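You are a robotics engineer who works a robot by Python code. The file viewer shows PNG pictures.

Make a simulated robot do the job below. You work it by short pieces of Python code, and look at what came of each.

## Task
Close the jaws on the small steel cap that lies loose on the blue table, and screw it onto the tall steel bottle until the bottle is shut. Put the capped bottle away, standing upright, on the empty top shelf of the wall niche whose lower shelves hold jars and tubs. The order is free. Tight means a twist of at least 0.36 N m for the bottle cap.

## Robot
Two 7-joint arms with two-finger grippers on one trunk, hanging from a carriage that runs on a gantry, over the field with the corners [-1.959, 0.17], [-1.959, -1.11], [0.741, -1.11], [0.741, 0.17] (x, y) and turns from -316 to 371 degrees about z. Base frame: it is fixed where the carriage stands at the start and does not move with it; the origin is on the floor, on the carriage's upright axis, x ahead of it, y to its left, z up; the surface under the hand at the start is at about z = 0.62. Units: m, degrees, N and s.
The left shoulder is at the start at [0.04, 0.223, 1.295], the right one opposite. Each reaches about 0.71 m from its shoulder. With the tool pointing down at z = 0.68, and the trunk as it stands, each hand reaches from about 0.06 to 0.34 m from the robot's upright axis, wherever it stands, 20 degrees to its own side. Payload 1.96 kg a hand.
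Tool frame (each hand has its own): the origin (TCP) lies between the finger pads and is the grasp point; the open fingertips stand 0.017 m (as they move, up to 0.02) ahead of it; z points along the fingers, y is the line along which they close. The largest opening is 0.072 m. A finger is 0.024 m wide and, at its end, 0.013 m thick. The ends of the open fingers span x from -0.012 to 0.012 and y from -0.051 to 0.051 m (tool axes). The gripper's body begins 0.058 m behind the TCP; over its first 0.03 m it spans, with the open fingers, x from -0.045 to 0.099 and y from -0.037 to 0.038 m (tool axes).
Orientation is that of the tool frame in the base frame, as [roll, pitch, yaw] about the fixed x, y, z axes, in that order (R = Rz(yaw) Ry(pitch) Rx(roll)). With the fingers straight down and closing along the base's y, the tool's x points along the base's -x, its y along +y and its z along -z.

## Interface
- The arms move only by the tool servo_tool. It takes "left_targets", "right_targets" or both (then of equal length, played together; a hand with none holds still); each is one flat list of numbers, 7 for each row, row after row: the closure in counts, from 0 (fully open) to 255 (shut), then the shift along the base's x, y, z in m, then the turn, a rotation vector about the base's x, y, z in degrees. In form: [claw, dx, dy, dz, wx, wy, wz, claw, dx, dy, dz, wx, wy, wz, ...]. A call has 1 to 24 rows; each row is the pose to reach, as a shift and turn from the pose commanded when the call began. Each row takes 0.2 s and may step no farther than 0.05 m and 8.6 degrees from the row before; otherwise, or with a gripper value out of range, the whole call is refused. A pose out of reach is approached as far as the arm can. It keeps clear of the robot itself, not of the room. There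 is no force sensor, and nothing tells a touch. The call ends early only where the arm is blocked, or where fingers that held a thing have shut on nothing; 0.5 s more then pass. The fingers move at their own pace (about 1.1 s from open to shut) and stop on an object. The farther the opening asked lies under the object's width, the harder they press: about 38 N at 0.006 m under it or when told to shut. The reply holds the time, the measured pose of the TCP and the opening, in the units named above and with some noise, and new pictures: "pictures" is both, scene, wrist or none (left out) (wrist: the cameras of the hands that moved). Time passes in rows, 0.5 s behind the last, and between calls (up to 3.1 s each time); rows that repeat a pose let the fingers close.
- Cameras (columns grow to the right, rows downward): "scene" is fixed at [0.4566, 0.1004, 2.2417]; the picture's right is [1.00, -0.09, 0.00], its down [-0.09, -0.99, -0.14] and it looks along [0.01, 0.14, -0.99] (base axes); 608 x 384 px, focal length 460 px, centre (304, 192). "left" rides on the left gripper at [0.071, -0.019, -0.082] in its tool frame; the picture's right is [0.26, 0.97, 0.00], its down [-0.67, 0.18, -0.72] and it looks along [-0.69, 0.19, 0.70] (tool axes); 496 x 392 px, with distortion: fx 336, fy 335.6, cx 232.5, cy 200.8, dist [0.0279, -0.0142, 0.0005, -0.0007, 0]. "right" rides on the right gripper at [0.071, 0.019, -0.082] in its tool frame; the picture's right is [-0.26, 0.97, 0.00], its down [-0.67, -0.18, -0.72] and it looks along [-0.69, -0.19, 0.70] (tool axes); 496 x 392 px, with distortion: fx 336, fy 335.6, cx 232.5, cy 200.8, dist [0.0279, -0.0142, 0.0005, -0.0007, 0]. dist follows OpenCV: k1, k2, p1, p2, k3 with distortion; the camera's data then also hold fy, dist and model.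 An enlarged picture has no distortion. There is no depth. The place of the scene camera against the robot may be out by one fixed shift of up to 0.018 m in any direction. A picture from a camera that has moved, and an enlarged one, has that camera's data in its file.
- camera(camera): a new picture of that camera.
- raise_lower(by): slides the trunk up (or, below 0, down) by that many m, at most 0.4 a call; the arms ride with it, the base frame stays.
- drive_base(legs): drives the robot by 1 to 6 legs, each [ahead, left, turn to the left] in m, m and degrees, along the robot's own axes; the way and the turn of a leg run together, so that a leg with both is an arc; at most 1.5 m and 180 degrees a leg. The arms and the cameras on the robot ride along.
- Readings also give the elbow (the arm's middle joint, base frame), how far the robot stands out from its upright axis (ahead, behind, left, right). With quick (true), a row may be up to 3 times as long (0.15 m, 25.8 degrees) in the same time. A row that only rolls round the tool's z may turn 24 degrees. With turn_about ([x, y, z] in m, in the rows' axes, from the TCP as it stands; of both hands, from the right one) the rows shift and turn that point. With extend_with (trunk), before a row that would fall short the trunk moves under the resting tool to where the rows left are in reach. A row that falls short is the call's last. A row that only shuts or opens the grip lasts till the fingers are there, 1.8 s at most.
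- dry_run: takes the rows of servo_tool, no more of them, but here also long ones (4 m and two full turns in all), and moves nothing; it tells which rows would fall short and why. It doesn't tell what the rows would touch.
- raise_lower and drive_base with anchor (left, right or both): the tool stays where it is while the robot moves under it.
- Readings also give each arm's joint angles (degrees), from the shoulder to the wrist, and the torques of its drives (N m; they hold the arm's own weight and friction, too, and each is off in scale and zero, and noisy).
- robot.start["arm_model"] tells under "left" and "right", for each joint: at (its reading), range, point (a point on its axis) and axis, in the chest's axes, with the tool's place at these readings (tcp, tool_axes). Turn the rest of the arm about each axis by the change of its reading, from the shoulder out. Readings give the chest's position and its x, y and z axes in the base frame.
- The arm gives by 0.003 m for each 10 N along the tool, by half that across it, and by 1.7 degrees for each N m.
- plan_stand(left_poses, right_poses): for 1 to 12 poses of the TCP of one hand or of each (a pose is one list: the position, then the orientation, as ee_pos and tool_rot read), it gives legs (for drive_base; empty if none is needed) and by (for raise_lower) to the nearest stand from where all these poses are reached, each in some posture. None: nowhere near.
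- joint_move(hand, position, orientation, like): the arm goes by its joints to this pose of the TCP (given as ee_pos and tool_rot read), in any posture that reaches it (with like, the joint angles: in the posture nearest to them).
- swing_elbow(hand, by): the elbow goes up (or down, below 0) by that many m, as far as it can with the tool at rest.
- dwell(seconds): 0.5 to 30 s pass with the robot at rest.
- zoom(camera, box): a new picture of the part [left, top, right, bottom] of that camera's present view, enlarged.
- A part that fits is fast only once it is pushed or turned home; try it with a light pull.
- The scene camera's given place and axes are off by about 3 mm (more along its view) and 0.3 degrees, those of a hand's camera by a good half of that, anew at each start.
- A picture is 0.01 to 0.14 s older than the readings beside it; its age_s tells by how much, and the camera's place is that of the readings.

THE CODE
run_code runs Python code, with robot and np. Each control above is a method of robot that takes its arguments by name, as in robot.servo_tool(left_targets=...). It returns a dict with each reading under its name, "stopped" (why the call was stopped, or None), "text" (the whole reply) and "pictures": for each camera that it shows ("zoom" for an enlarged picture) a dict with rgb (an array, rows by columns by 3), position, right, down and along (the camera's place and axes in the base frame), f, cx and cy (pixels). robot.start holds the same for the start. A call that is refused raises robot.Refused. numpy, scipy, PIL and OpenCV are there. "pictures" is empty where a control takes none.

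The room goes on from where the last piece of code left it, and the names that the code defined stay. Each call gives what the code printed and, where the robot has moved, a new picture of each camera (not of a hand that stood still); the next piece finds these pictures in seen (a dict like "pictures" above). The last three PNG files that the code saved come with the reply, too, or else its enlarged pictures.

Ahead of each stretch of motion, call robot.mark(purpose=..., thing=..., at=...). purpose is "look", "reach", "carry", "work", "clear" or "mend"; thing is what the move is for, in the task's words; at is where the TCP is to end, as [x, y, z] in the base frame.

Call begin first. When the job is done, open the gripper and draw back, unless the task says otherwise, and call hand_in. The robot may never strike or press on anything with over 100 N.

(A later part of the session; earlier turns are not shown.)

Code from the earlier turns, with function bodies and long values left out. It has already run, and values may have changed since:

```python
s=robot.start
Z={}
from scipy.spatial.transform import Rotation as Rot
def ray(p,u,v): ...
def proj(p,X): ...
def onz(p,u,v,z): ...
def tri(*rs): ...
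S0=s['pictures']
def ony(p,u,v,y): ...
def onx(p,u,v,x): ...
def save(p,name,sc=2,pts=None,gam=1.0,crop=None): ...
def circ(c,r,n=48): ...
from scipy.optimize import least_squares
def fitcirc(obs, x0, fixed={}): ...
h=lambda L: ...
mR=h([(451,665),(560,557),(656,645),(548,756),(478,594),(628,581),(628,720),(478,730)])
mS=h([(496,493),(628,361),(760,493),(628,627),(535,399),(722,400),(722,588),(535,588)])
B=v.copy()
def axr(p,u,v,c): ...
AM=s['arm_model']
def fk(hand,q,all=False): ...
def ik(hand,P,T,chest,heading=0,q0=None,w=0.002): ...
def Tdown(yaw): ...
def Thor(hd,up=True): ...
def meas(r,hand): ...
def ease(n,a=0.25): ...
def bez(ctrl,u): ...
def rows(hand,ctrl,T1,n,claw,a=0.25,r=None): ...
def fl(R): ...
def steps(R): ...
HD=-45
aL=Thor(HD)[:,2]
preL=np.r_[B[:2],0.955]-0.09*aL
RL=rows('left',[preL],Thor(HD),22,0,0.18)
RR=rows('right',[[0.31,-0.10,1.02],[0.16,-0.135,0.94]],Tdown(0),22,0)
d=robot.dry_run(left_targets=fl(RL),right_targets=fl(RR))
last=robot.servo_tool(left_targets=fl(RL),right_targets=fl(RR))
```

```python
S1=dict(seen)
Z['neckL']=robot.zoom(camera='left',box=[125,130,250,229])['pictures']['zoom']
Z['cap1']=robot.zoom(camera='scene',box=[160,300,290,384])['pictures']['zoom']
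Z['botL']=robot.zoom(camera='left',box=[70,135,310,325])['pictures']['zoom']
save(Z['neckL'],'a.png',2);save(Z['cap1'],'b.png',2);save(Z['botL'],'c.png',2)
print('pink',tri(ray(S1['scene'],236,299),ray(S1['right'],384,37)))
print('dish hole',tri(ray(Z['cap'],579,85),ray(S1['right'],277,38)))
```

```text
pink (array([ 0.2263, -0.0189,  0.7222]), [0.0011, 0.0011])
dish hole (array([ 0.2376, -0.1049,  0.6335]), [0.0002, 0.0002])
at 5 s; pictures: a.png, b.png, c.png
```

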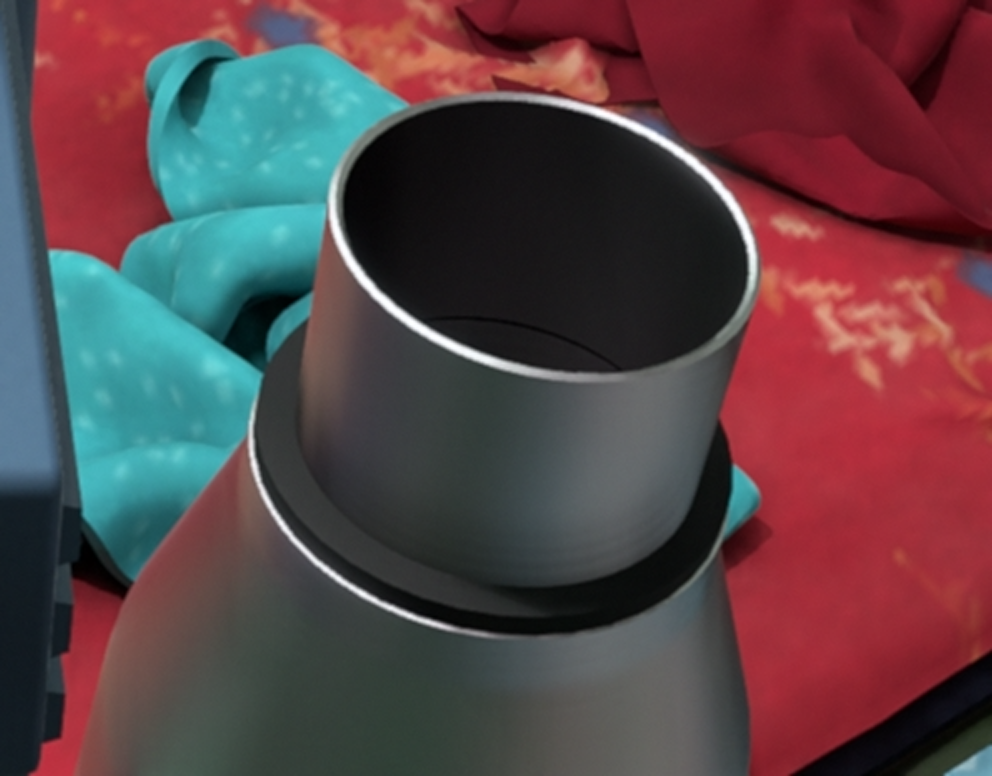

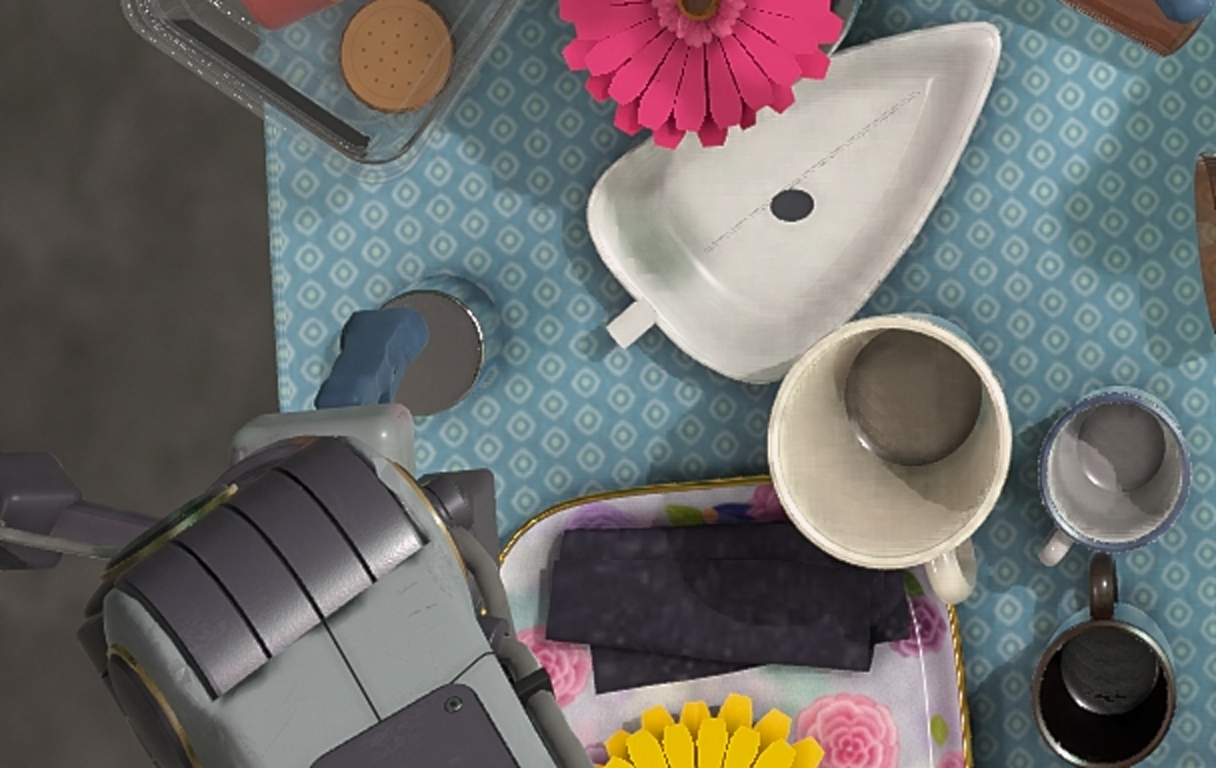

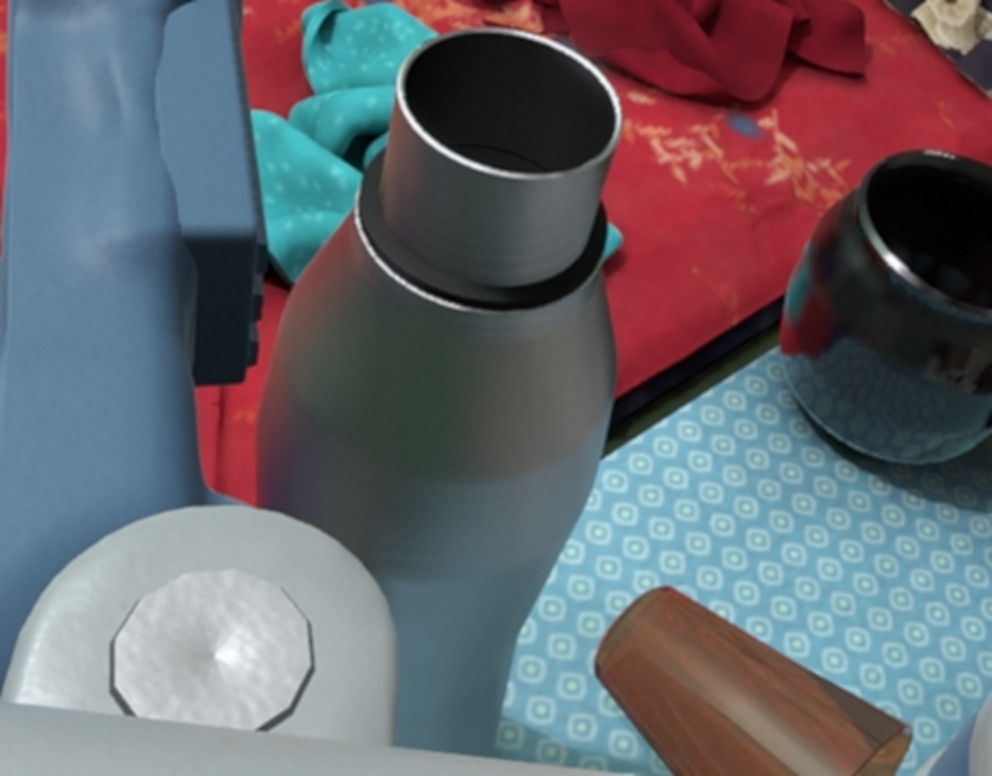

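```python
mL=h([(328,205),(350,145),(420,103),(505,91),(600,106),(690,152),(745,215),(760,275),(730,336),(660,375),(590,382),(500,370),(410,330),(350,270)])
for obs in [[(Z['neckL'],mL),(Z['botR2'],mR)],[(Z['neckL'],mL),(Z['bot2'],mS)],[(Z['neckL'],mL),(Z['bot2'],mS),(Z['botR2'],mR)]]:
    v,e=fitcirc(obs,[.5,-.035,.9,.018]);print(v,e)
B=v.copy()
lL=h([(247,440),(262,500),(320,570),(400,618),(490,637),(580,634),(660,607),(720,545)])
print('ledge',fitcirc([(Z['neckL'],lL)],[.5,-.035,.88,.021],{'x':B[0],'y':B[1]}))
for uv in h([(606,290),(616,380),(605,455),(580,520),(545,590),(518,645),(505,700),(498,750),(300,275),(270,360),(257,460)]):print(np.array(axr(Z['botL'],*uv,B)))
print('yellow',tri(ray(S1['left'],476,351),ray(S1['right'],76,60)))
C=onz(Z['cap'],302,196,0.649);print(C)
RR=rows('right',[[0.10,-0.143,0.84],[C[0],C[1],0.715]],Tdown(0),9,0,0.35)
print(steps(RR))
last=robot.servo_tool(right_targets=fl(RR));print(last['text'])
```

```text
[ 0.5064 -0.034   0.8858  0.0184] 0.7044767058033381
[ 0.5028 -0.0334  0.8884  0.0185] 2.706891772169083
[ 0.5033 -0.0339  0.8879  0.0185] 2.3716698869090562
ledge (array([ 0.5033, -0.0339,  0.8616,  0.0225]), np.float64(2.071933694345856))
[0.8533 0.0211]
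[0.8327 0.0284]
[0.8112 0.0316]
[0.7878 0.0317]
[0.7576 0.0301]
[0.7308 0.0289]
[0.7041 0.0307]
[0.6788 0.0338]
[0.842  0.0323]
[0.8185 0.036 ]
[0.7863 0.0367]
yellow (array([ 0.2012, -0.3284,  0.6556]), [0.0089, 0.0089])
[ 0.1015 -0.1435  0.649 ]
(np.float64(0.04055676741353536), np.float64(0.03822338034959408))
t: 7.2
left_ee_pos: [0.4358, 0.0277, 0.9548]
left_tool_rot: [-120.7, -89.8, -104.3]
left_opening: 0.0718
left_joint angles: [49.9, 24.2, 57.7, 72.2, -57.9, 2.6, 68.3]
left_joint torques: [8.55, -0.57, 3.18, 2.07, -2.74, -0.49, -0.02]
left_elbow: [0.2196, 0.3108, 1.1258]
right_ee_pos: [0.1014, -0.1438, 0.7157]
right_tool_rot: [-179.7, 0.0, 180.0]
right_opening: 0.0717
right_joint angles: [52.7, -0.4, 19.8, 88.5, 20.2, 35.7, 0.1]
right_joint torques: [4.41, -0.78, 1.61, 3.19, -0.06, 0.13, -0.08]
right_elbow: [0.2302, -0.2111, 1.1169]
right joints allow a turn about the tool's z of: [320.0, -200.0]
trunk travel left (down, up): [-0.618, 0.222]
robot x, y, heading: [-0.0009, 0.0001, -0.0]
stands out: [0.484, 0.094, 0.383, 0.278]
chest position: [0.0015, 0.0007, 1.2949]
chest axes: [[1.0, 0.0, 0.0], [0.0, 1.0, 0.0], [0.0, 0.0, 1.0]]
at 7 s; pictures: scene, right
```

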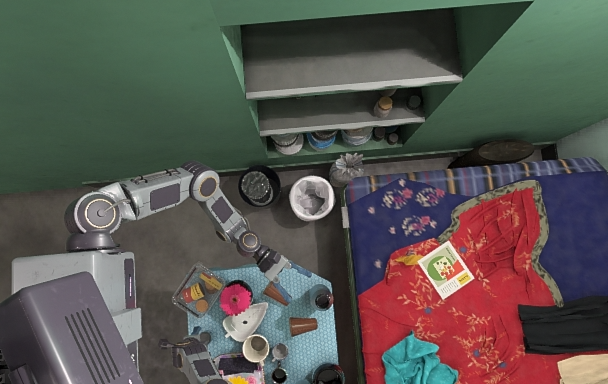

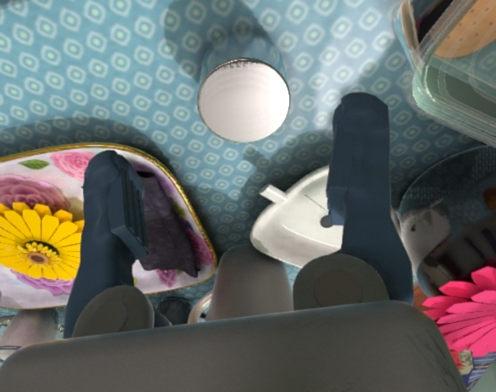

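```python
S2=dict(seen)
Z['capR']=robot.zoom(camera='right',box=[170,25,320,150])['pictures']['zoom']
Z['dishR']=robot.zoom(camera='right',box=[150,120,360,285])['pictures']['zoom']
Z['handS']=robot.zoom(camera='scene',box=[240,235,345,320])['pictures']['zoom']
save(Z['capR'],'a.png',2,gam=0.8);save(Z['dishR'],'b.png',2);save(Z['handS'],'c.png',2)
```

```text
at 7 s; pictures: a.png, b.png, c.png
```

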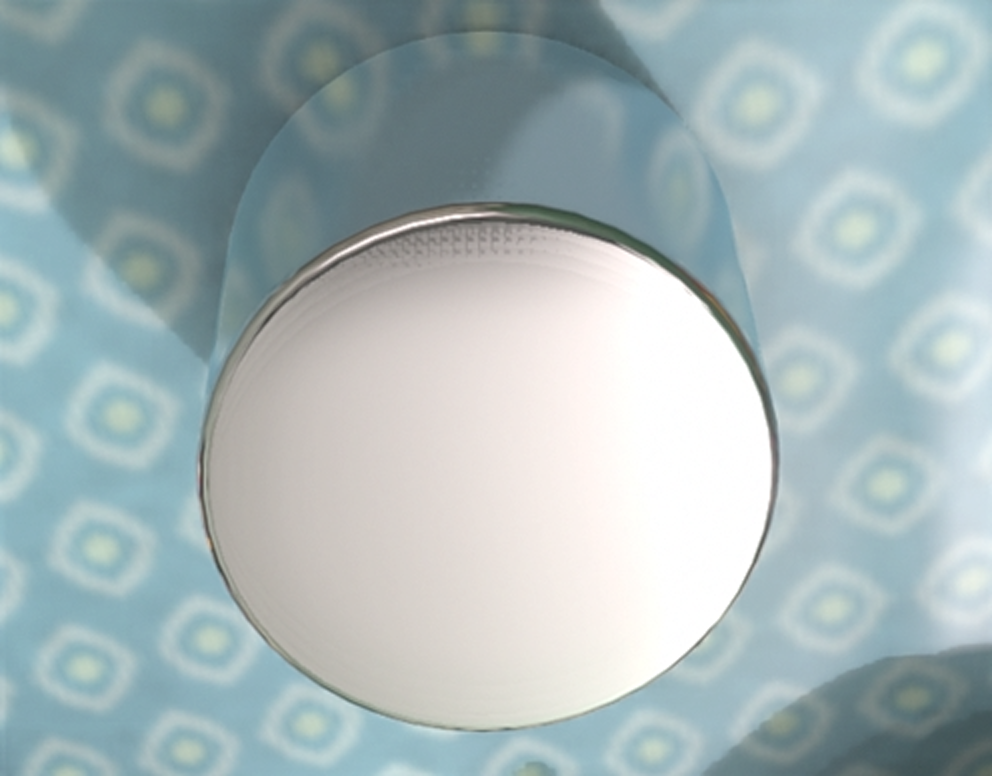

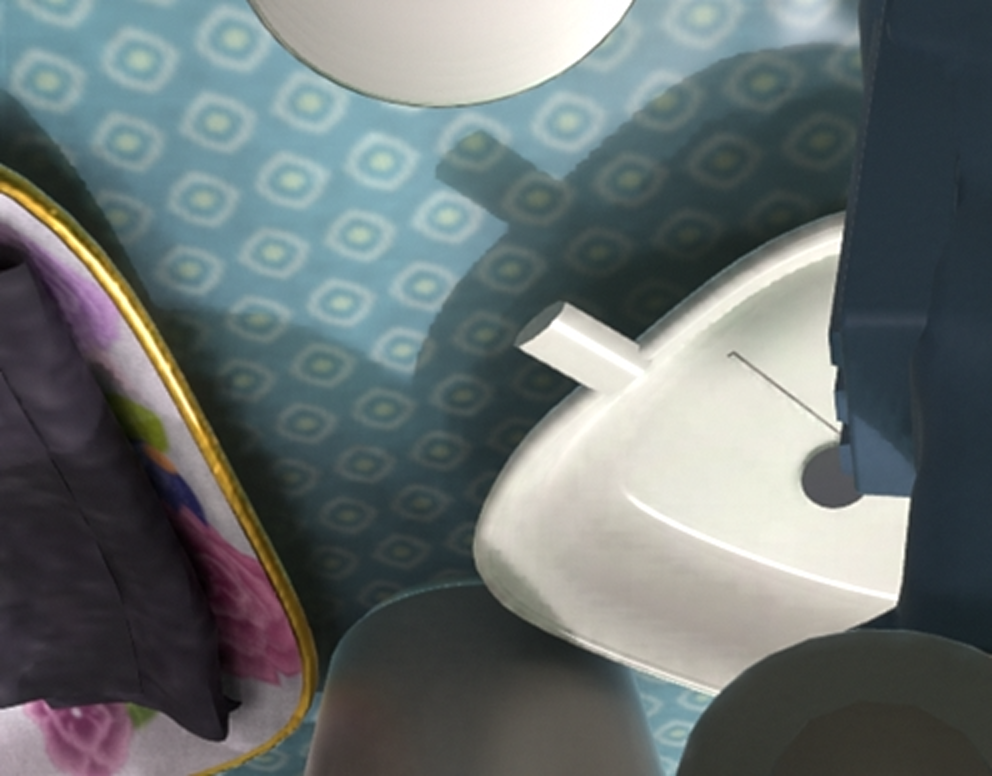

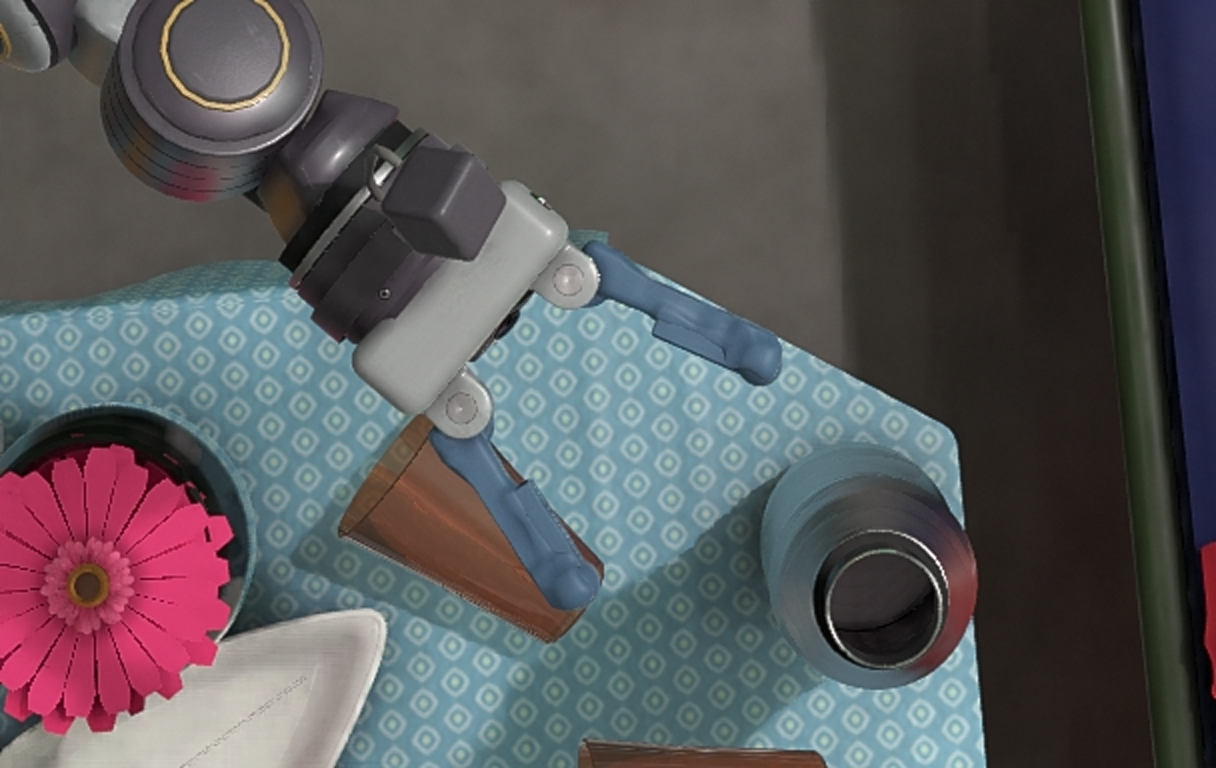

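```python
capTop=h([(198,470),(215,565),(270,648),(360,707),(480,731),(600,712),(700,645),(760,555),(779,460),(755,355),(695,275),(600,220),(490,202),(380,220),(285,280),(222,370)])
capBot=h([(228,240),(262,155),(330,83),(400,46),(480,31),(560,42),(640,80),(700,145),(730,215)])
capS=[(257,197),(302,149),(348,195),(303,242),(270,163),(335,163),(335,228),(270,229)]
def adj(p,d,local):
    q=dict(p);M=np.stack([p['right'],p['down'],p['along']],1)
    q['position']=np.array(p['position'])+(M@d[:3] if local else d[:3])
    M=M@Rot.from_rotvec(d[3:6]).as_matrix();q['right'],q['down'],q['along']=M.T;return q
def cres(p,pts,c):
    o=[]
    for u,v in pts:
        X=onz(p,u,v,c[2]);o.append((np.linalg.norm(X[:2]-c[:2])-c[3])/np.linalg.norm(X-p['position'])/0.002)
    return o
feats=[[('s',Z['cap1'],h([(791,205)])[0]),('r',S1['right'],(277.5,38)),('r',Z['dishR'],h([(838,476)])[0])],
       [('s',Z['cap1'],h([(605,327)])[0]),('r',Z['dishR'],h([(566,303)])[0])],
       [('s',Z['cap1'],h([(625,349)])[0]),('r',Z['dishR'],h([(516,345)])[0])],
       [('s',Z['handS'],h([(88,585)])[0]),('r',S1['right'],(384,37))]]
PL,TL=meas(last,'left')
def res(x):
    D={'s':x[0:6],'r':x[6:12],'l':x[12:18]};A=lambda k,p:adj(p,D[k],k!='s')
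    b=x[18:22];c=x[22:26];o=[]
    o+=cres(A('l',Z['neckL']),mL,b)+cres(A('r',Z['botR2']),mR,b)+[3*a for a in cres(A('s',Z['bot2']),mS,b)]
    o+=cres(A('r',Z['capR']),capTop,c)+[3*a for a in cres(A('s',Z['cap']),capS,c)]+cres(A('r',Z['capR']),capBot,np.r_[c[:2],x[26],c[3]])
    for f in feats:
        rs=[ray(A(k,p),*uv) for k,p,uv in f];X,_=tri(*rs)
        for oo,d in rs:o+=list(np.cross(X-oo,d)/np.linalg.norm(X-oo)/0.002)
    # left pads seen from the scene camera: opening .0718 at the TCP
    ps=A('s',Z['handS']);L=[TL.T@(onz(ps,*uv,PL[2]+0.01)-PL) for uv in h([(653,333),(720,363),(531,481),(573,540),(567,279),(462,408)])]
    o+=[(L[4][1]+L[5][1])/2/0.001,(L[0][1]+L[2][1])/2/0.0015]
    o+=list(x[0:3]/0.011)+list(x[3:6]/0.004)+list(x[6:9]/0.0012)+list(x[9:12]/0.002)+list(x[12:15]/0.0012)+list(x[15:18]/0.002)
    return np.array(o)
x0=np.r_[np.zeros(18),.505,-.034,.886,.018,.10,-.144,.645,.022,.62]
r=least_squares(res,x0,x_scale=0.001);X0=r.x;sd=np.sqrt(np.diag(np.linalg.inv(r.jac.T@r.jac)))
print('scene',X0[:6],'\nright',X0[6:12],'\nleft',X0[12:18],'\nmouth',X0[18:22],sd[18:22],'\ncap',X0[22:],sd[22:],np.std(r.fun))
```

```text
scene [ 0.0075  0.0031 -0.001  -0.0001  0.0003  0.0002] 
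right [ 0.0004  0.0005  0.0002 -0.0008  0.0004  0.0004] 
left [ 0.0002  0.0004  0.     -0.0005 -0.0001  0.0001] 
mouth [ 0.5069 -0.034   0.8851  0.0185] [0.0014 0.0014 0.0021 0.0002] 
cap [ 0.1103 -0.1398  0.6516  0.0222  0.6191] [0.0012 0.0011 0.0019 0.0003 0.0023] 0.2543427555795415
at 7 s; pictures: none, as the robot has not moved
```

```python
C=X0[22:25].copy();B=X0[18:22].copy()
robot.mark(purpose='reach',thing='small steel cap',at=[float(C[0]),float(C[1]),0.644])
RR=rows('right',[[C[0],C[1],0.70],[C[0],C[1],0.69],[C[0],C[1],0.644]],Tdown(0),6,0,0.4)
RR=np.vstack([RR,np.r_[255,RR[-1,1:]]]);print(RR)
last=robot.servo_tool(right_targets=fl(RR));print(last['text'])
```

```text
[[  0.       0.002    0.0009  -0.0037   0.0175  -0.       0.    ]
 [  0.       0.0063   0.0028  -0.0155   0.0697  -0.       0.    ]
 [  0.       0.0085   0.0038  -0.0351   0.1503  -0.       0.    ]
 [  0.       0.0088   0.004   -0.0548   0.2308  -0.       0.    ]
 [  0.       0.0089   0.004   -0.0675   0.2827  -0.       0.    ]
 [  0.       0.0089   0.004   -0.0717   0.3     -0.       0.    ]
 [255.       0.0089   0.004   -0.0717   0.3     -0.       0.    ]]
t: 10.0
left_ee_pos: [0.4357, 0.0278, 0.9548]
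left_tool_rot: [-119.6, -89.8, -105.4]
left_opening: 0.0718
left_joint angles: [49.9, 24.1, 57.7, 72.2, -57.9, 2.6, 68.3]
left_joint torques: [8.92, -0.5, 2.76, 2.6, -2.59, -0.46, 0.01]
left_elbow: [0.2223, 0.3115, 1.123]
right_ee_pos: [0.1078, -0.1382, 0.6445]
right_tool_rot: [179.9, -0.1, 179.9]
right_opening: 0.0449
right_joint angles: [38.2, -4.1, 16.8, 59.1, 14.5, 22.1, -5.4]
right_joint torques: [4.02, -1.39, 1.26, 1.76, 0.03, 0.09, -0.03]
right_elbow: [0.1784, -0.1964, 1.0753]
right joints allow a turn about the tool's z of: [320.0, -60.0]
trunk travel left (down, up): [-0.618, 0.222]
robot x, y, heading: [-0.0009, 0.0001, -0.0]
stands out: [0.483, 0.094, 0.383, 0.277]
chest position: [0.0015, 0.0007, 1.2948]
chest axes: [[1.0, 0.0, 0.0], [0.0, 1.0, 0.0], [0.0, 0.0, 1.0]]
at 10 s; pictures: scene, right
```

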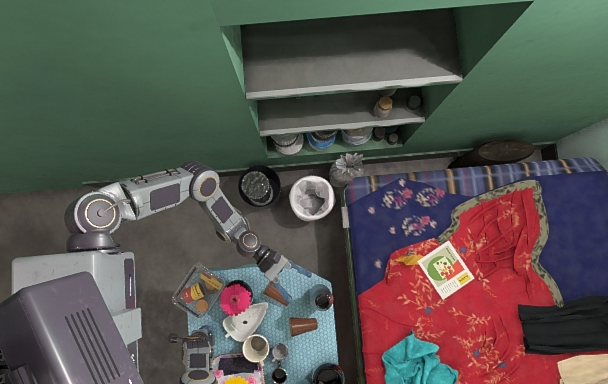

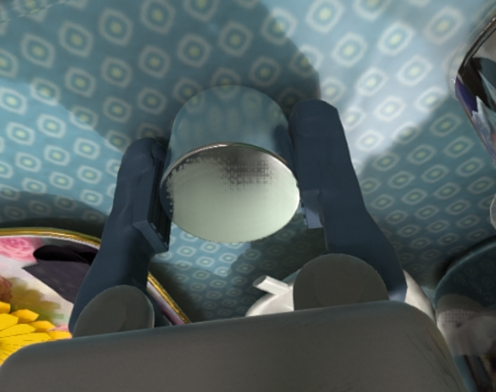

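```python
S3=dict(seen)
zz=robot.zoom(camera='right',box=[125,75,345,250]);Z['capG']=zz['pictures']['zoom'];G_pose=meas(last,'right')
save(Z['capG'],'a.png',2,gam=0.8)
```

```text
at 10 s; pictures: a.png
```

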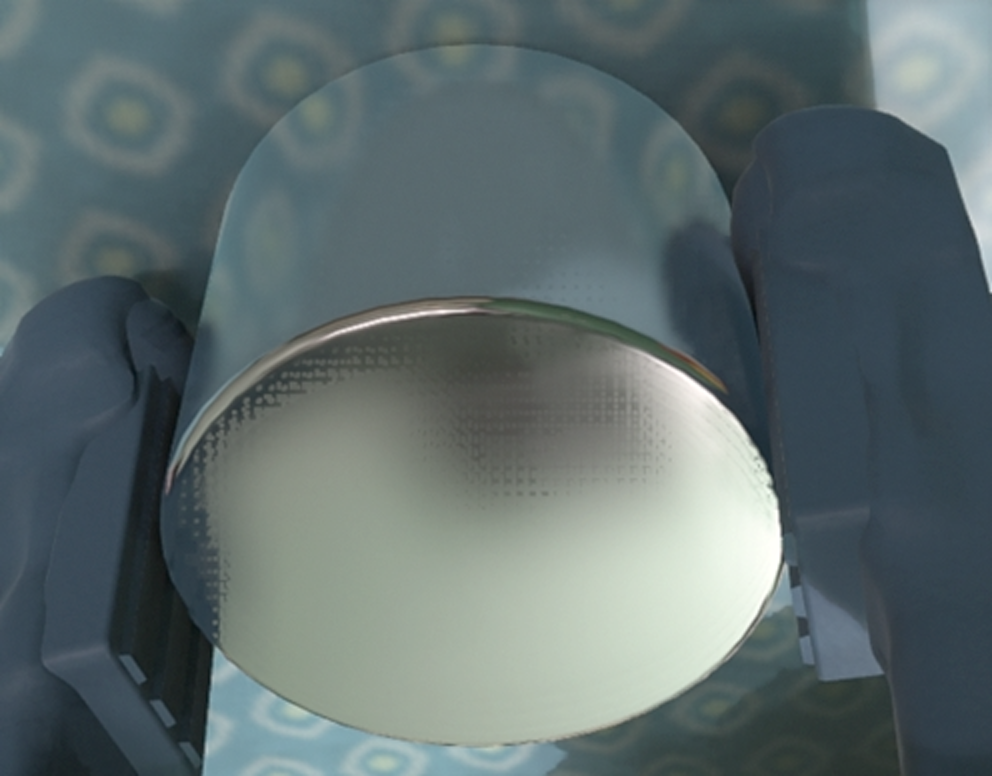

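```python
gTop=h([(161,520),(178,592),(240,668),(340,722),(470,746),(600,730),(700,685),(760,615),(784,545),(730,388),(640,333),(560,307),(470,296),(370,306),(270,352),(200,413)])
gBot=h([(226,205),(262,137),(320,87),(395,53),(475,43),(560,55),(635,88),(692,138),(725,195)])
for rr in [0.0222,0.0225,0.023]:
    v,e=fitcirc([(Z['capG'],gTop)],[.11,-.14,.65,.022],{'r':rr});v2,e2=fitcirc([(Z['capG'],gBot)],[.11,-.14,.62,.022],{'r':rr})
    v3,e3=fitcirc([(Z['capR'],capTop)],[.11,-.14,.65,.022],{'r':rr});v4,e4=fitcirc([(Z['capR'],capBot)],[.11,-.14,.62,.022],{'r':rr})
    print(rr,v,v2,v3,v4,np.round([e,e2,e3,e4],2))
    print('  tool',G_pose[1].T@(v[:3]-G_pose[0]),G_pose[1].T@(v2[:3]-G_pose[0]))
for a,b in [((163,105),(127,115)),((757,104),(741,116)),((918,64),(920,70)),((143,268),(125,268)),((318,62),(288,77))]:
    print(tri(ray(Z['capR'],*h([a])[0]),ray(Z['capG'],*h([b])[0])))
print(G_pose[1].T@(Z['capG']['position']-G_pose[0]))
```

```text
0.0222 [ 0.1104 -0.1402  0.6499  0.0222] [ 0.1101 -0.1402  0.6179  0.0222] [ 0.1095 -0.1401  0.6514  0.0222] [ 0.109  -0.14    0.6203  0.0222] [0.21 0.03 0.11 0.05]
  tool [-0.0026 -0.002  -0.0054] [-0.0024 -0.002   0.0266]
0.0225 [ 0.1114 -0.1405  0.6489  0.0225] [ 0.1111 -0.1405  0.6164  0.0225] [ 0.1106 -0.1403  0.6494  0.0225] [ 0.1101 -0.1402  0.6179  0.0225] [0.21 0.03 0.11 0.05]
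  tool [-0.0036 -0.0023 -0.0044] [-0.0034 -0.0023  0.0281]
0.023 [ 0.1131 -0.141   0.6473  0.023 ] [ 0.1127 -0.1409  0.614   0.023 ] [ 0.1125 -0.1407  0.6462  0.023 ] [ 0.1119 -0.1406  0.614   0.023 ] [0.21 0.03 0.11 0.05]
  tool [-0.0053 -0.0028 -0.0028] [-0.005  -0.0028  0.0305]
(array([ 0.0856, -0.1606,  0.6219]), [0.0002, 0.0002])
(array([ 0.0985, -0.1152,  0.6204]), [0.0008, 0.0008])
(array([ 0.101 , -0.1014,  0.6155]), [0.0005, 0.0005])
(array([ 0.0978, -0.1667,  0.6222]), [0.0, 0.0])
(array([ 0.0853, -0.1475,  0.623 ]), [0.0002, 0.0002])
[ 0.0704  0.0183 -0.0797]
at 10 s; pictures: none, as the robot has not moved
```

```python
c=robot.camera(camera='right');print(c.keys(),c['text'])
def camM(p):return np.stack([p['right'],p['down'],p['along']],1)
for hand in ['left','right']:
    P,T=meas(s,hand);p=S0[hand];print(hand,T.T@(p['position']-P),'\n',T.T@camM(p))
for p in [S2['right'],Z['capR'],S3['right'],Z['capG'],c['pictures']['right'],robot.camera(camera='right')['pictures']['right']]:print(p['position'],p['along'],p['right'])
for p in [S1['left'],Z['neckL'],robot.camera(camera='left')['pictures']['left']]:print(p['position'],p['along'],p['right'])
```

```text
dict_keys(['stopped', 'text', 'taken', 'pictures']) taken
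left [ 0.0699 -0.0199 -0.0829] 
 [[ 0.2617 -0.6741 -0.6908]
 [ 0.9652  0.1827  0.1873]
 [-0.     -0.7157  0.6984]]
right [ 0.0705  0.0191 -0.0829] 
 [[-0.2607 -0.6755 -0.6897]
 [ 0.9654 -0.1794 -0.1893]
 [ 0.0043 -0.7152  0.699 ]]
[ 0.0285 -0.1231  0.7964] [ 0.6897 -0.1891 -0.699 ] [ 0.2605  0.9655 -0.0041]
[ 0.0285 -0.1231  0.7964] [ 0.6897 -0.1891 -0.699 ] [ 0.2605  0.9655 -0.0041]
[ 0.0376 -0.1199  0.7244] [ 0.6891 -0.1863 -0.7003] [0.2611 0.9653 0.    ]
[ 0.0376 -0.1199  0.7244] [ 0.6891 -0.1863 -0.7003] [0.2611 0.9653 0.    ]
[ 0.0376 -0.1199  0.7244] [ 0.6891 -0.1863 -0.7003] [0.2611 0.9653 0.    ]
[ 0.0376 -0.1199  0.7244] [ 0.6891 -0.1863 -0.7003] [0.2611 0.9653 0.    ]
[0.3924 0.0979 1.0272] [ 0.3614 -0.6249 -0.6921] [-0.683  -0.6827  0.2597]
[0.3924 0.0979 1.0272] [ 0.3614 -0.6249 -0.6921] [-0.683  -0.6827  0.2597]
[0.3923 0.0977 1.0273] [ 0.3617 -0.6243 -0.6924] [-0.6831 -0.6829  0.2588]
at 10 s; pictures: none, as the robot has not moved
```

```python
def fkw(r,hand):
    P,T=fk(hand,r[hand+'_joint angles']);A=np.array(r['chest axes']).T
    return A@P+np.array(r['chest position']),A@T
MN={'left':np.array([[0.2617,-0.6741,-0.6908],[0.9652,0.1827,0.1873],[0,-0.7157,0.6984]]),'right':np.array([[-0.2612,-0.6743,-0.6909],[0.9653,-0.1815,-0.1875],[0.001,-0.7157,0.6984]])}
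ON={'left':np.array([.071,-.019,-.082]),'right':np.array([.071,.019,-.082])}
def campose(p,hand):
    T=Rot.from_matrix(camM(p)@MN[hand].T).as_matrix();return p['position']-T@ON[hand],T
def cmp(r,hand,p=None):
    p=p or robot.camera(camera=hand)['pictures'][hand]
    P,T=meas(r,hand)
    for n,(a,b) in [('read',(P,T)),('fk',fkw(r,hand)),('cam',campose(p,hand))]:
        print(hand,n,a,np.degrees(Rot.from_matrix(b@T.T).as_rotvec()).round(2))
cmp(s,'left',S0['left']);cmp(s,'right',S0['right']);cmp(last,'left');cmp(last,'right')
```

```text
left read [0.4177 0.2909 1.3853] [0. 0. 0.]
left fk [0.4201 0.2915 1.3859] [-0.03 -0.03 -0.04]
left cam [0.4188 0.29   1.3862] [0. 0. 0.]
right read [ 0.3025 -0.0703  1.3804] [0. 0. 0.]
right fk [ 0.3045 -0.0699  1.3812] [-0.16  0.09  0.02]
right cam [ 0.3029 -0.0704  1.3812] [-0.17  0.1   0.02]
left read [0.4357 0.0278 0.9548] [0. 0. 0.]
left fk [0.4373 0.0276 0.955 ] [ 0.04  0.06 -0.09]
left cam [0.4369 0.0265 0.9561] [-0.01 -0.   -0.03]
right read [ 0.1078 -0.1382  0.6445] [0. 0. 0.]
right fk [ 0.1111 -0.1372  0.6439] [-0.06 -0.06  0.12]
right cam [ 0.1084 -0.1388  0.6422] [0.   0.04 0.1 ]
at 10 s; pictures: none, as the robot has not moved
```

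```python
rs=[ray(Z['botR2'],*uv) for uv in h([(287,170),(290,230),(300,290),(315,340),(327,380),(327,440),(330,500),(345,560),(375,615),(590,100),(608,170),(616,230),(624,275),(645,312),(670,355),(686,430),(690,490),(675,565)])]
for z in np.arange(.69,.82,.01):
    d=[np.linalg.norm((o+dd*(z-o[2])/dd[2])[:2]-B[:2]) for o,dd in rs]
    print(round(z,2),round(min(d[:9])+min(d[9:]),4))
for uv in h([(605,455),(580,520),(545,590),(518,645),(505,700),(498,750),(270,360),(257,460)]):print(np.array(axr(Z['botL'],*uv,B)))
def cur(hand):return campose(robot.camera(camera=hand)['pictures'][hand],hand)
def rows(hand,ctrl,T1,n,claw,a=0.25,pose=None,rdelay=0):
    P0,T0=pose or cur(hand);u=ease(n,a)
    P=bez([P0]+list(ctrl),u)-P0
    w=np.degrees(Rot.from_matrix(T1@T0.T).as_rotvec()) if T1 is not None else np.zeros(3)
    ur=np.r_[np.zeros(rdelay),ease(n-rdelay,0.1)] if rdelay else u
    return np.c_[np.full(n,claw),P,ur[:,None]*w]
RR=rows('right',[[0.108,-0.14,0.88],[0.2,-0.14,0.94],[0.39,-0.125,0.945]],Tdown(165),24,255,0.25,rdelay=2)
print(steps(RR),RR[::3]);print(robot.dry_run(right_targets=fl(RR))['text'])
```

```text
0.69 0.0687
0.7 0.0677
0.71 0.0668
0.72 0.0654
0.73 0.0649
0.74 0.0652
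0.75 0.0664
0.76 0.0682
0.77 0.0689
0.78 0.0703
0.79 0.0713
0.8 0.0703
0.81 0.0688
[0.8088 0.0347]
[0.7852 0.0348]
[0.7546 0.0332]
[0.7274 0.0319]
[0.7005 0.0338]
[0.675  0.0369]
[0.8149 0.0339]
[0.7821 0.0346]
(np.float64(0.02680437508884453), np.float64(8.333403004331133)) [[255.      -0.      -0.       0.0023   0.      -0.       0.    ]
 [255.       0.0007  -0.0002   0.0359   0.0083  -0.0079   7.6592]
 [255.       0.0079  -0.0005   0.1071   0.0354  -0.0337  32.5919]
 [255.       0.031   -0.0003   0.1839   0.0626  -0.0596  57.5921]
 [255.       0.0792   0.0012   0.2475   0.0897  -0.0855  82.5923]
 [255.       0.1499   0.0047   0.2846   0.1169  -0.1114 107.5924]
 [255.       0.2263   0.0096   0.2994   0.144   -0.1372 132.5926]
 [255.       0.2728   0.0131   0.3025   0.1711  -0.163  157.5086]]
every row is in reach
at 10 s; pictures: scene
```

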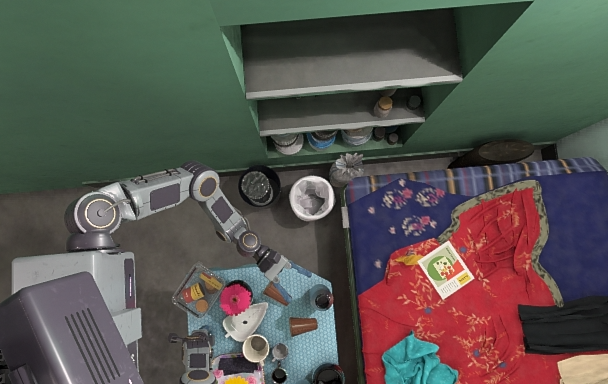

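```python
RR=rows('right',[[0.108,-0.14,0.87],[0.39,-0.125,0.945]],Tdown(165),24,255,0.25,rdelay=2)
print(robot.dry_run(right_targets=fl(RR))['text'])
robot.mark(purpose='carry',thing='small steel cap',at=[0.507,-0.034,0.92])
last=robot.servo_tool(right_targets=fl(RR));print(last['text'])
```

```text
every row is in reach
t: 15.3
left_ee_pos: [0.4357, 0.0278, 0.9548]
left_tool_rot: [-119.8, -89.7, -105.2]
left_opening: 0.0718
left_joint angles: [49.9, 24.1, 57.7, 72.1, -58.0, 2.5, 68.3]
left_joint torques: [9.1, -0.02, 3.19, 1.9, -2.65, -0.48, 0.02]
left_elbow: [0.2172, 0.3074, 1.1255]
right_ee_pos: [0.392, -0.1277, 0.9456]
right_tool_rot: [179.9, 0.0, -15.2]
right_opening: 0.0449
right_joint angles: [113.2, -13.7, 6.4, 94.0, 0.6, -18.5, -150.0]
right_joint torques: [11.55, 1.24, -0.17, -2.52, -0.03, 0.01, 0.0]
right_elbow: [0.2838, -0.1567, 1.3691]
right joints allow a turn about the tool's z of: [360.0, -30.0]
trunk travel left (down, up): [-0.618, 0.222]
robot x, y, heading: [-0.0009, 0.0001, -0.0]
stands out: [0.484, 0.094, 0.383, 0.284]
chest position: [0.0007, 0.0006, 1.2961]
chest axes: [[1.0, 0.0, 0.0], [0.0, 1.0, 0.0], [0.0, 0.0, 1.0]]
at 15 s; pictures: scene, right
```

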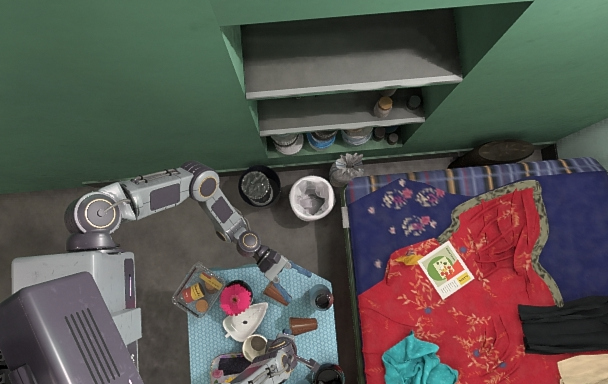

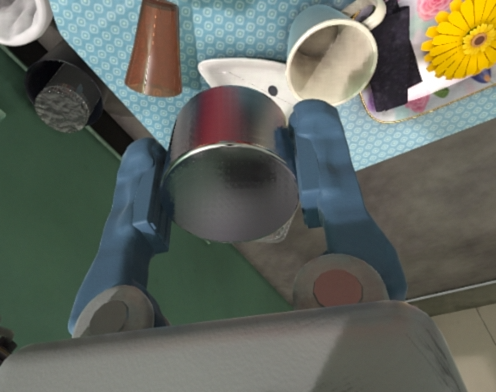

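```python
S4=dict(seen);S4['left']=robot.camera(camera='left')['pictures']['left'];pose4=cur('right')
uv=proj(S4['left'],pose4[0])[0];print(uv,pose4[0])
Z['capL']=robot.zoom(camera='left',box=[int(uv[0]-60),max(0,int(uv[1]-45)),int(uv[0]+60),int(uv[1]+55)])['pictures']['zoom']
save(Z['capL'],'a.png',2)
robot.mark(purpose='reach',thing='tall steel bottle',at=[0.503,-0.030,0.733])
last=robot.raise_lower(by=-0.223,anchor='right');print(last['text'])
```

```text
[464.3227 152.4817] [ 0.3894 -0.1268  0.9452]
Traceback (most recent call last):
  File "code22", line 3, in <module>
    Z['capL']=robot.zoom(camera='left',box=[int(uv[0]-60),max(0,int(uv[1]-45)),int(uv[0]+60),int(uv[1]+55)])['pictures']['zoom']
              ~~~~~~~~~~^^^^^^^^^^^^^^^^^^^^^^^^^^^^^^^^^^^^^^^^^^^^^^^^^^^^^^^^^^^^^^^^^^^^^^^^^^^^^^^^^^^^
Refused: 524 is not a number from 0 to 496
at 15 s; pictures: none, as the robot has not moved
```

```python
Z['capL']=robot.zoom(camera='left',box=[376,110,496,225])['pictures']['zoom']
save(Z['capL'],'a.png',2)
robot.mark(purpose='reach',thing='tall steel bottle',at=[0.503,-0.030,0.733])
last=robot.raise_lower(by=-0.223,anchor='right');print(last['text'])
```

```text
t: 19.2
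left_ee_pos: [0.4365, 0.0278, 0.7328]
left_tool_rot: [-114.5, -89.8, -110.4]
left_opening: 0.0718
left_joint angles: [49.7, 24.1, 58.0, 72.0, -57.9, 2.4, 68.2]
left_joint torques: [8.86, -0.22, 2.84, 2.63, -2.56, -0.31, 0.01]
left_elbow: [0.217, 0.3066, 0.9016]
right_ee_pos: [0.3913, -0.1269, 0.9472]
right_tool_rot: [179.9, 0.0, -15.3]
right_opening: 0.0449
right_joint angles: [152.8, -7.8, 12.7, 105.5, -1.4, -46.3, -148.9]
right_joint torques: [8.86, 2.49, -0.14, -4.34, 0.04, 0.16, -0.04]
right_elbow: [0.1802, -0.1833, 1.2902]
trunk travel left (down, up): [-0.395, 0.445]
robot x, y, heading: [-0.0009, 0.0001, -0.0]
stands out: [0.483, 0.094, 0.383, 0.28]
chest position: [0.0007, -0.0002, 1.0716]
chest axes: [[1.0, 0.0, 0.0], [0.0, 1.0, 0.0], [0.0, 0.0, 1.0]]
at 19 s; pictures: scene, left, a.png
```

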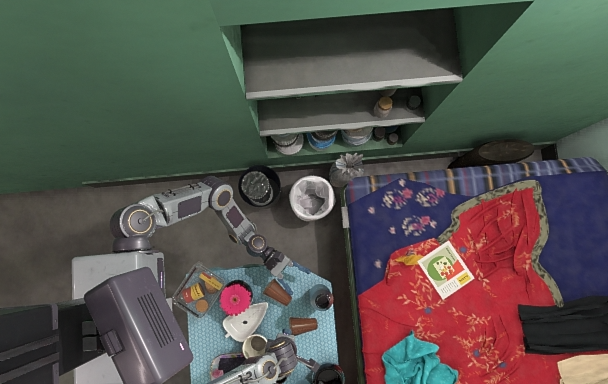

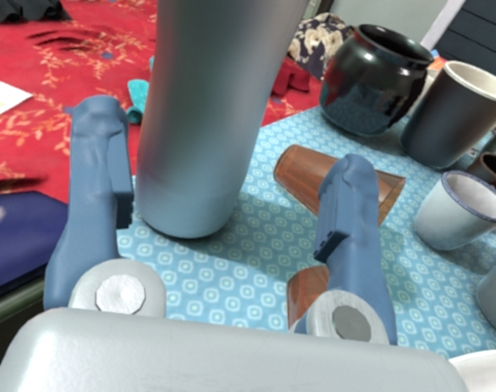

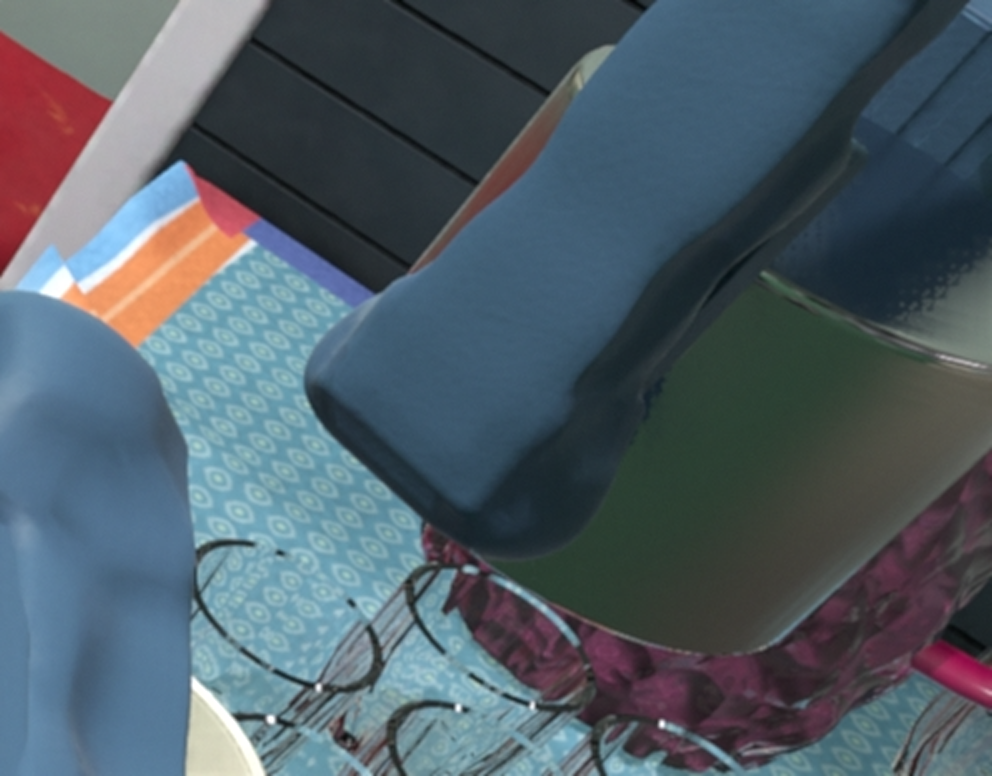

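```python
S5=dict(seen)
Z['bodyL']=robot.zoom(camera='left',box=[50,0,380,260])['pictures']['zoom']
pl=cur('left');print(pl[0],np.degrees(Rot.from_matrix(Thor(HD)@pl[1].T).as_rotvec()))
save(Z['bodyL'],'a.png',2,pts=[circ([B[0],B[1],0.73],0.032,24),circ([B[0],B[1],0.62],0.03,24)])
```

```text
[0.4358 0.0284 0.7325] [-0.1467  0.0652 -0.0414]
at 19 s; pictures: a.png
```

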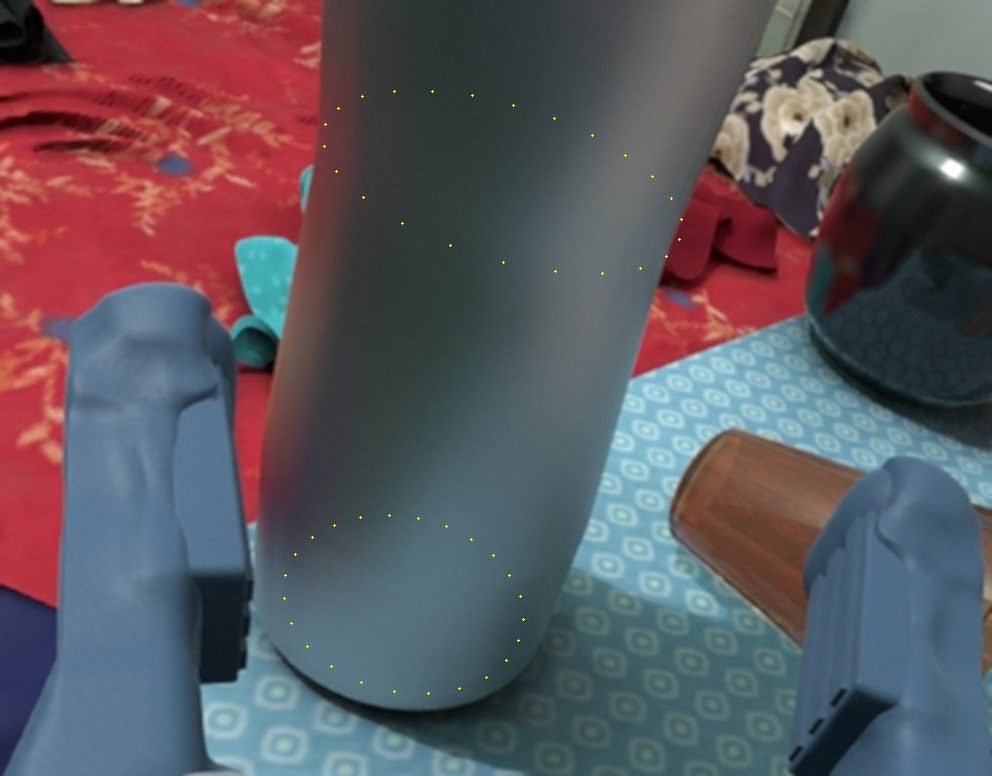

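```python
eL=h([(325,5),(320,70),(317,130),(309,200),(296,270),(279,360),(263,450),(256,530),(257,600)])
eR=h([(772,5),(745,75),(712,150),(685,210),(661,278),(634,375),(610,455),(585,540),(555,615)])
for uv in eL:print('L',np.array(axr(Z['bodyL'],*uv,B)))
for uv in eR:print('R',np.array(axr(Z['bodyL'],*uv,B)))
# pad rear corners (top side) in the tool frame, to check the camera's side offset
for uv in h([(247,572),(190,572),(845,680),(897,680)]):
    print(pl[1].T@(onz(Z['bodyL'],*uv,pl[0][2]+0.010)-pl[0]))
for uv in [(120,294),(351,324)]:
    print('pivot',pl[1].T@(onz(S5['left'],*uv,pl[0][2]+0.016)-pl[0]))
for z in [0.618,0.62,0.623]:
    print(z,[round(float(np.linalg.norm(onz(Z['bodyL'],*uv,z)[:2]-B[:2])),4) for uv in h([(275,650),(330,692),(415,711),(490,695),(530,660)])])
```

```text
L [0.7494 0.0337]
L [0.7399 0.0334]
L [0.7303 0.033 ]
L [0.718  0.0331]
L [0.7044 0.0342]
L [0.6846 0.0358]
L [0.6618 0.0374]
L [0.6383 0.0375]
L [0.6145 0.0359]
R [0.768  0.0325]
R [0.7579 0.0325]
R [0.7457 0.0318]
R [0.7349 0.0311]
R [0.722  0.0314]
R [0.7017 0.0331]
R [0.6824 0.0344]
R [0.6588 0.0362]
R [0.6335 0.0361]
[ 0.0099 -0.0276 -0.0236]
[ 0.0099 -0.0318 -0.0248]
[ 0.01    0.0255 -0.0235]
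[ 0.0101  0.031  -0.0223]
pivot [ 0.0159 -0.0238 -0.0534]
pivot [ 0.016   0.0196 -0.0535]
0.618 [0.036, 0.0348, 0.0337, 0.0338, 0.0346]
0.62 [0.0369, 0.0362, 0.0352, 0.0348, 0.0348]
0.623 [0.0384, 0.0384, 0.0375, 0.0364, 0.0353]
at 19 s; pictures: none, as the robot has not moved
```

```python
Bl=np.r_[B[:2]+0.0004*np.array([.707,.707]),0.731]
gL=Bl-0.005*aL
RL=rows('left',[gL-0.07*aL,gL-0.06*aL,gL],Thor(HD),9,0,0.4)
pr=cur('right');off=np.array([-0.0016,0,0])
hov=np.r_[B[:2],0.94]-Tdown(165)@off
RR=rows('right',[hov],Tdown(165),9,255,0.4,pose=pr)
RL=np.vstack([RL,np.r_[255,RL[-1,1:]]]);RR=np.vstack([RR,RR[-1]])
d=robot.dry_run(left_targets=fl(RL),right_targets=fl(RR));print(d['text'],gL,hov)
if d['text'].startswith('every row'):
    robot.mark(purpose='reach',thing='tall steel bottle',at=[float(x) for x in gL])
    last=robot.servo_tool(left_targets=fl(RL),right_targets=fl(RR));print(last['text'])
```

```text
every row is in reach [ 0.5037 -0.0302  0.731 ] [ 0.5085 -0.0344  0.94  ]
t: 22.3
left_ee_pos: [0.5032, -0.0306, 0.7308]
left_tool_rot: [20.4, -89.8, 114.5]
left_opening: 0.0668
left_joint angles: [47.4, 5.6, 66.7, 41.1, -48.0, -4.9, 79.8]
left_joint torques: [10.44, -2.26, 2.15, 1.47, -2.94, -0.2, -0.05]
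left_elbow: [0.2238, 0.2242, 0.8863]
right_ee_pos: [0.5092, -0.0356, 0.938]
right_tool_rot: [-179.6, -0.2, -14.7]
right_opening: 0.0449
right_joint angles: [122.3, -18.5, 11.6, 50.7, 0.0, -69.4, -143.6]
right_joint torques: [13.8, 3.26, -0.22, -5.54, 0.01, 0.07, -0.04]
right_elbow: [0.2607, -0.1362, 1.18]
left joints allow a turn about the tool's z of: [330.0, -160.0]
right joints allow a turn about the tool's z of: [360.0, -80.0]
trunk travel left (down, up): [-0.395, 0.445]
robot x, y, heading: [-0.0009, 0.0001, -0.0]
stands out: [0.602, 0.094, 0.296, 0.287]
chest position: [0.0007, -0.0002, 1.0716]
chest axes: [[1.0, 0.0, 0.0], [0.0, 1.0, 0.0], [0.0, 0.0, 1.0]]
at 22 s; pictures: scene, right, left
```

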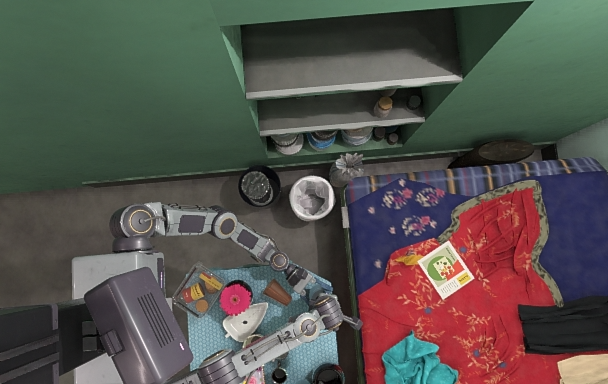

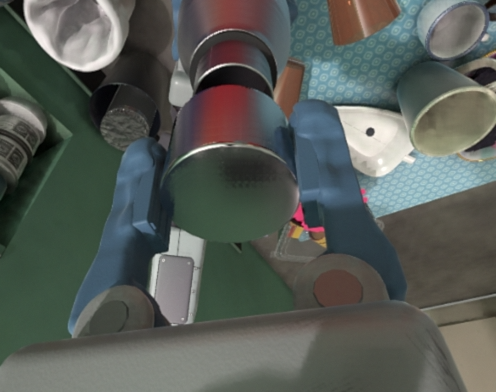

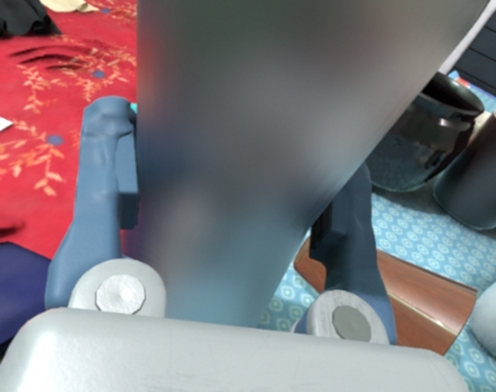

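```python
S6=dict(seen)
Z['al']=robot.zoom(camera='right',box=[160,10,310,130])['pictures']['zoom']
Z['capG2']=robot.zoom(camera='right',box=[125,75,345,250])['pictures']['zoom']
pr=cur('right');pl=cur('left');print(pr[0],np.degrees(Rot.from_matrix(Tdown(165)@pr[1].T).as_rotvec()),pl[0])
save(Z['al'],'a.png',2,gam=0.8,pts=[circ(B[:3],B[3],24)])
p=dict(Z['capG']);p['rgb']=Z['capG2']['rgb']
save(p,'b.png',2,gam=0.8,pts=[np.array([onz(p,*uv,0.63) for uv in gTop+gBot])])
```

```text
[ 0.5091 -0.0359  0.9383] [-0.2874  0.3534 -0.1521] [ 0.5039 -0.0324  0.7318]
at 22 s; pictures: a.png, b.png
```

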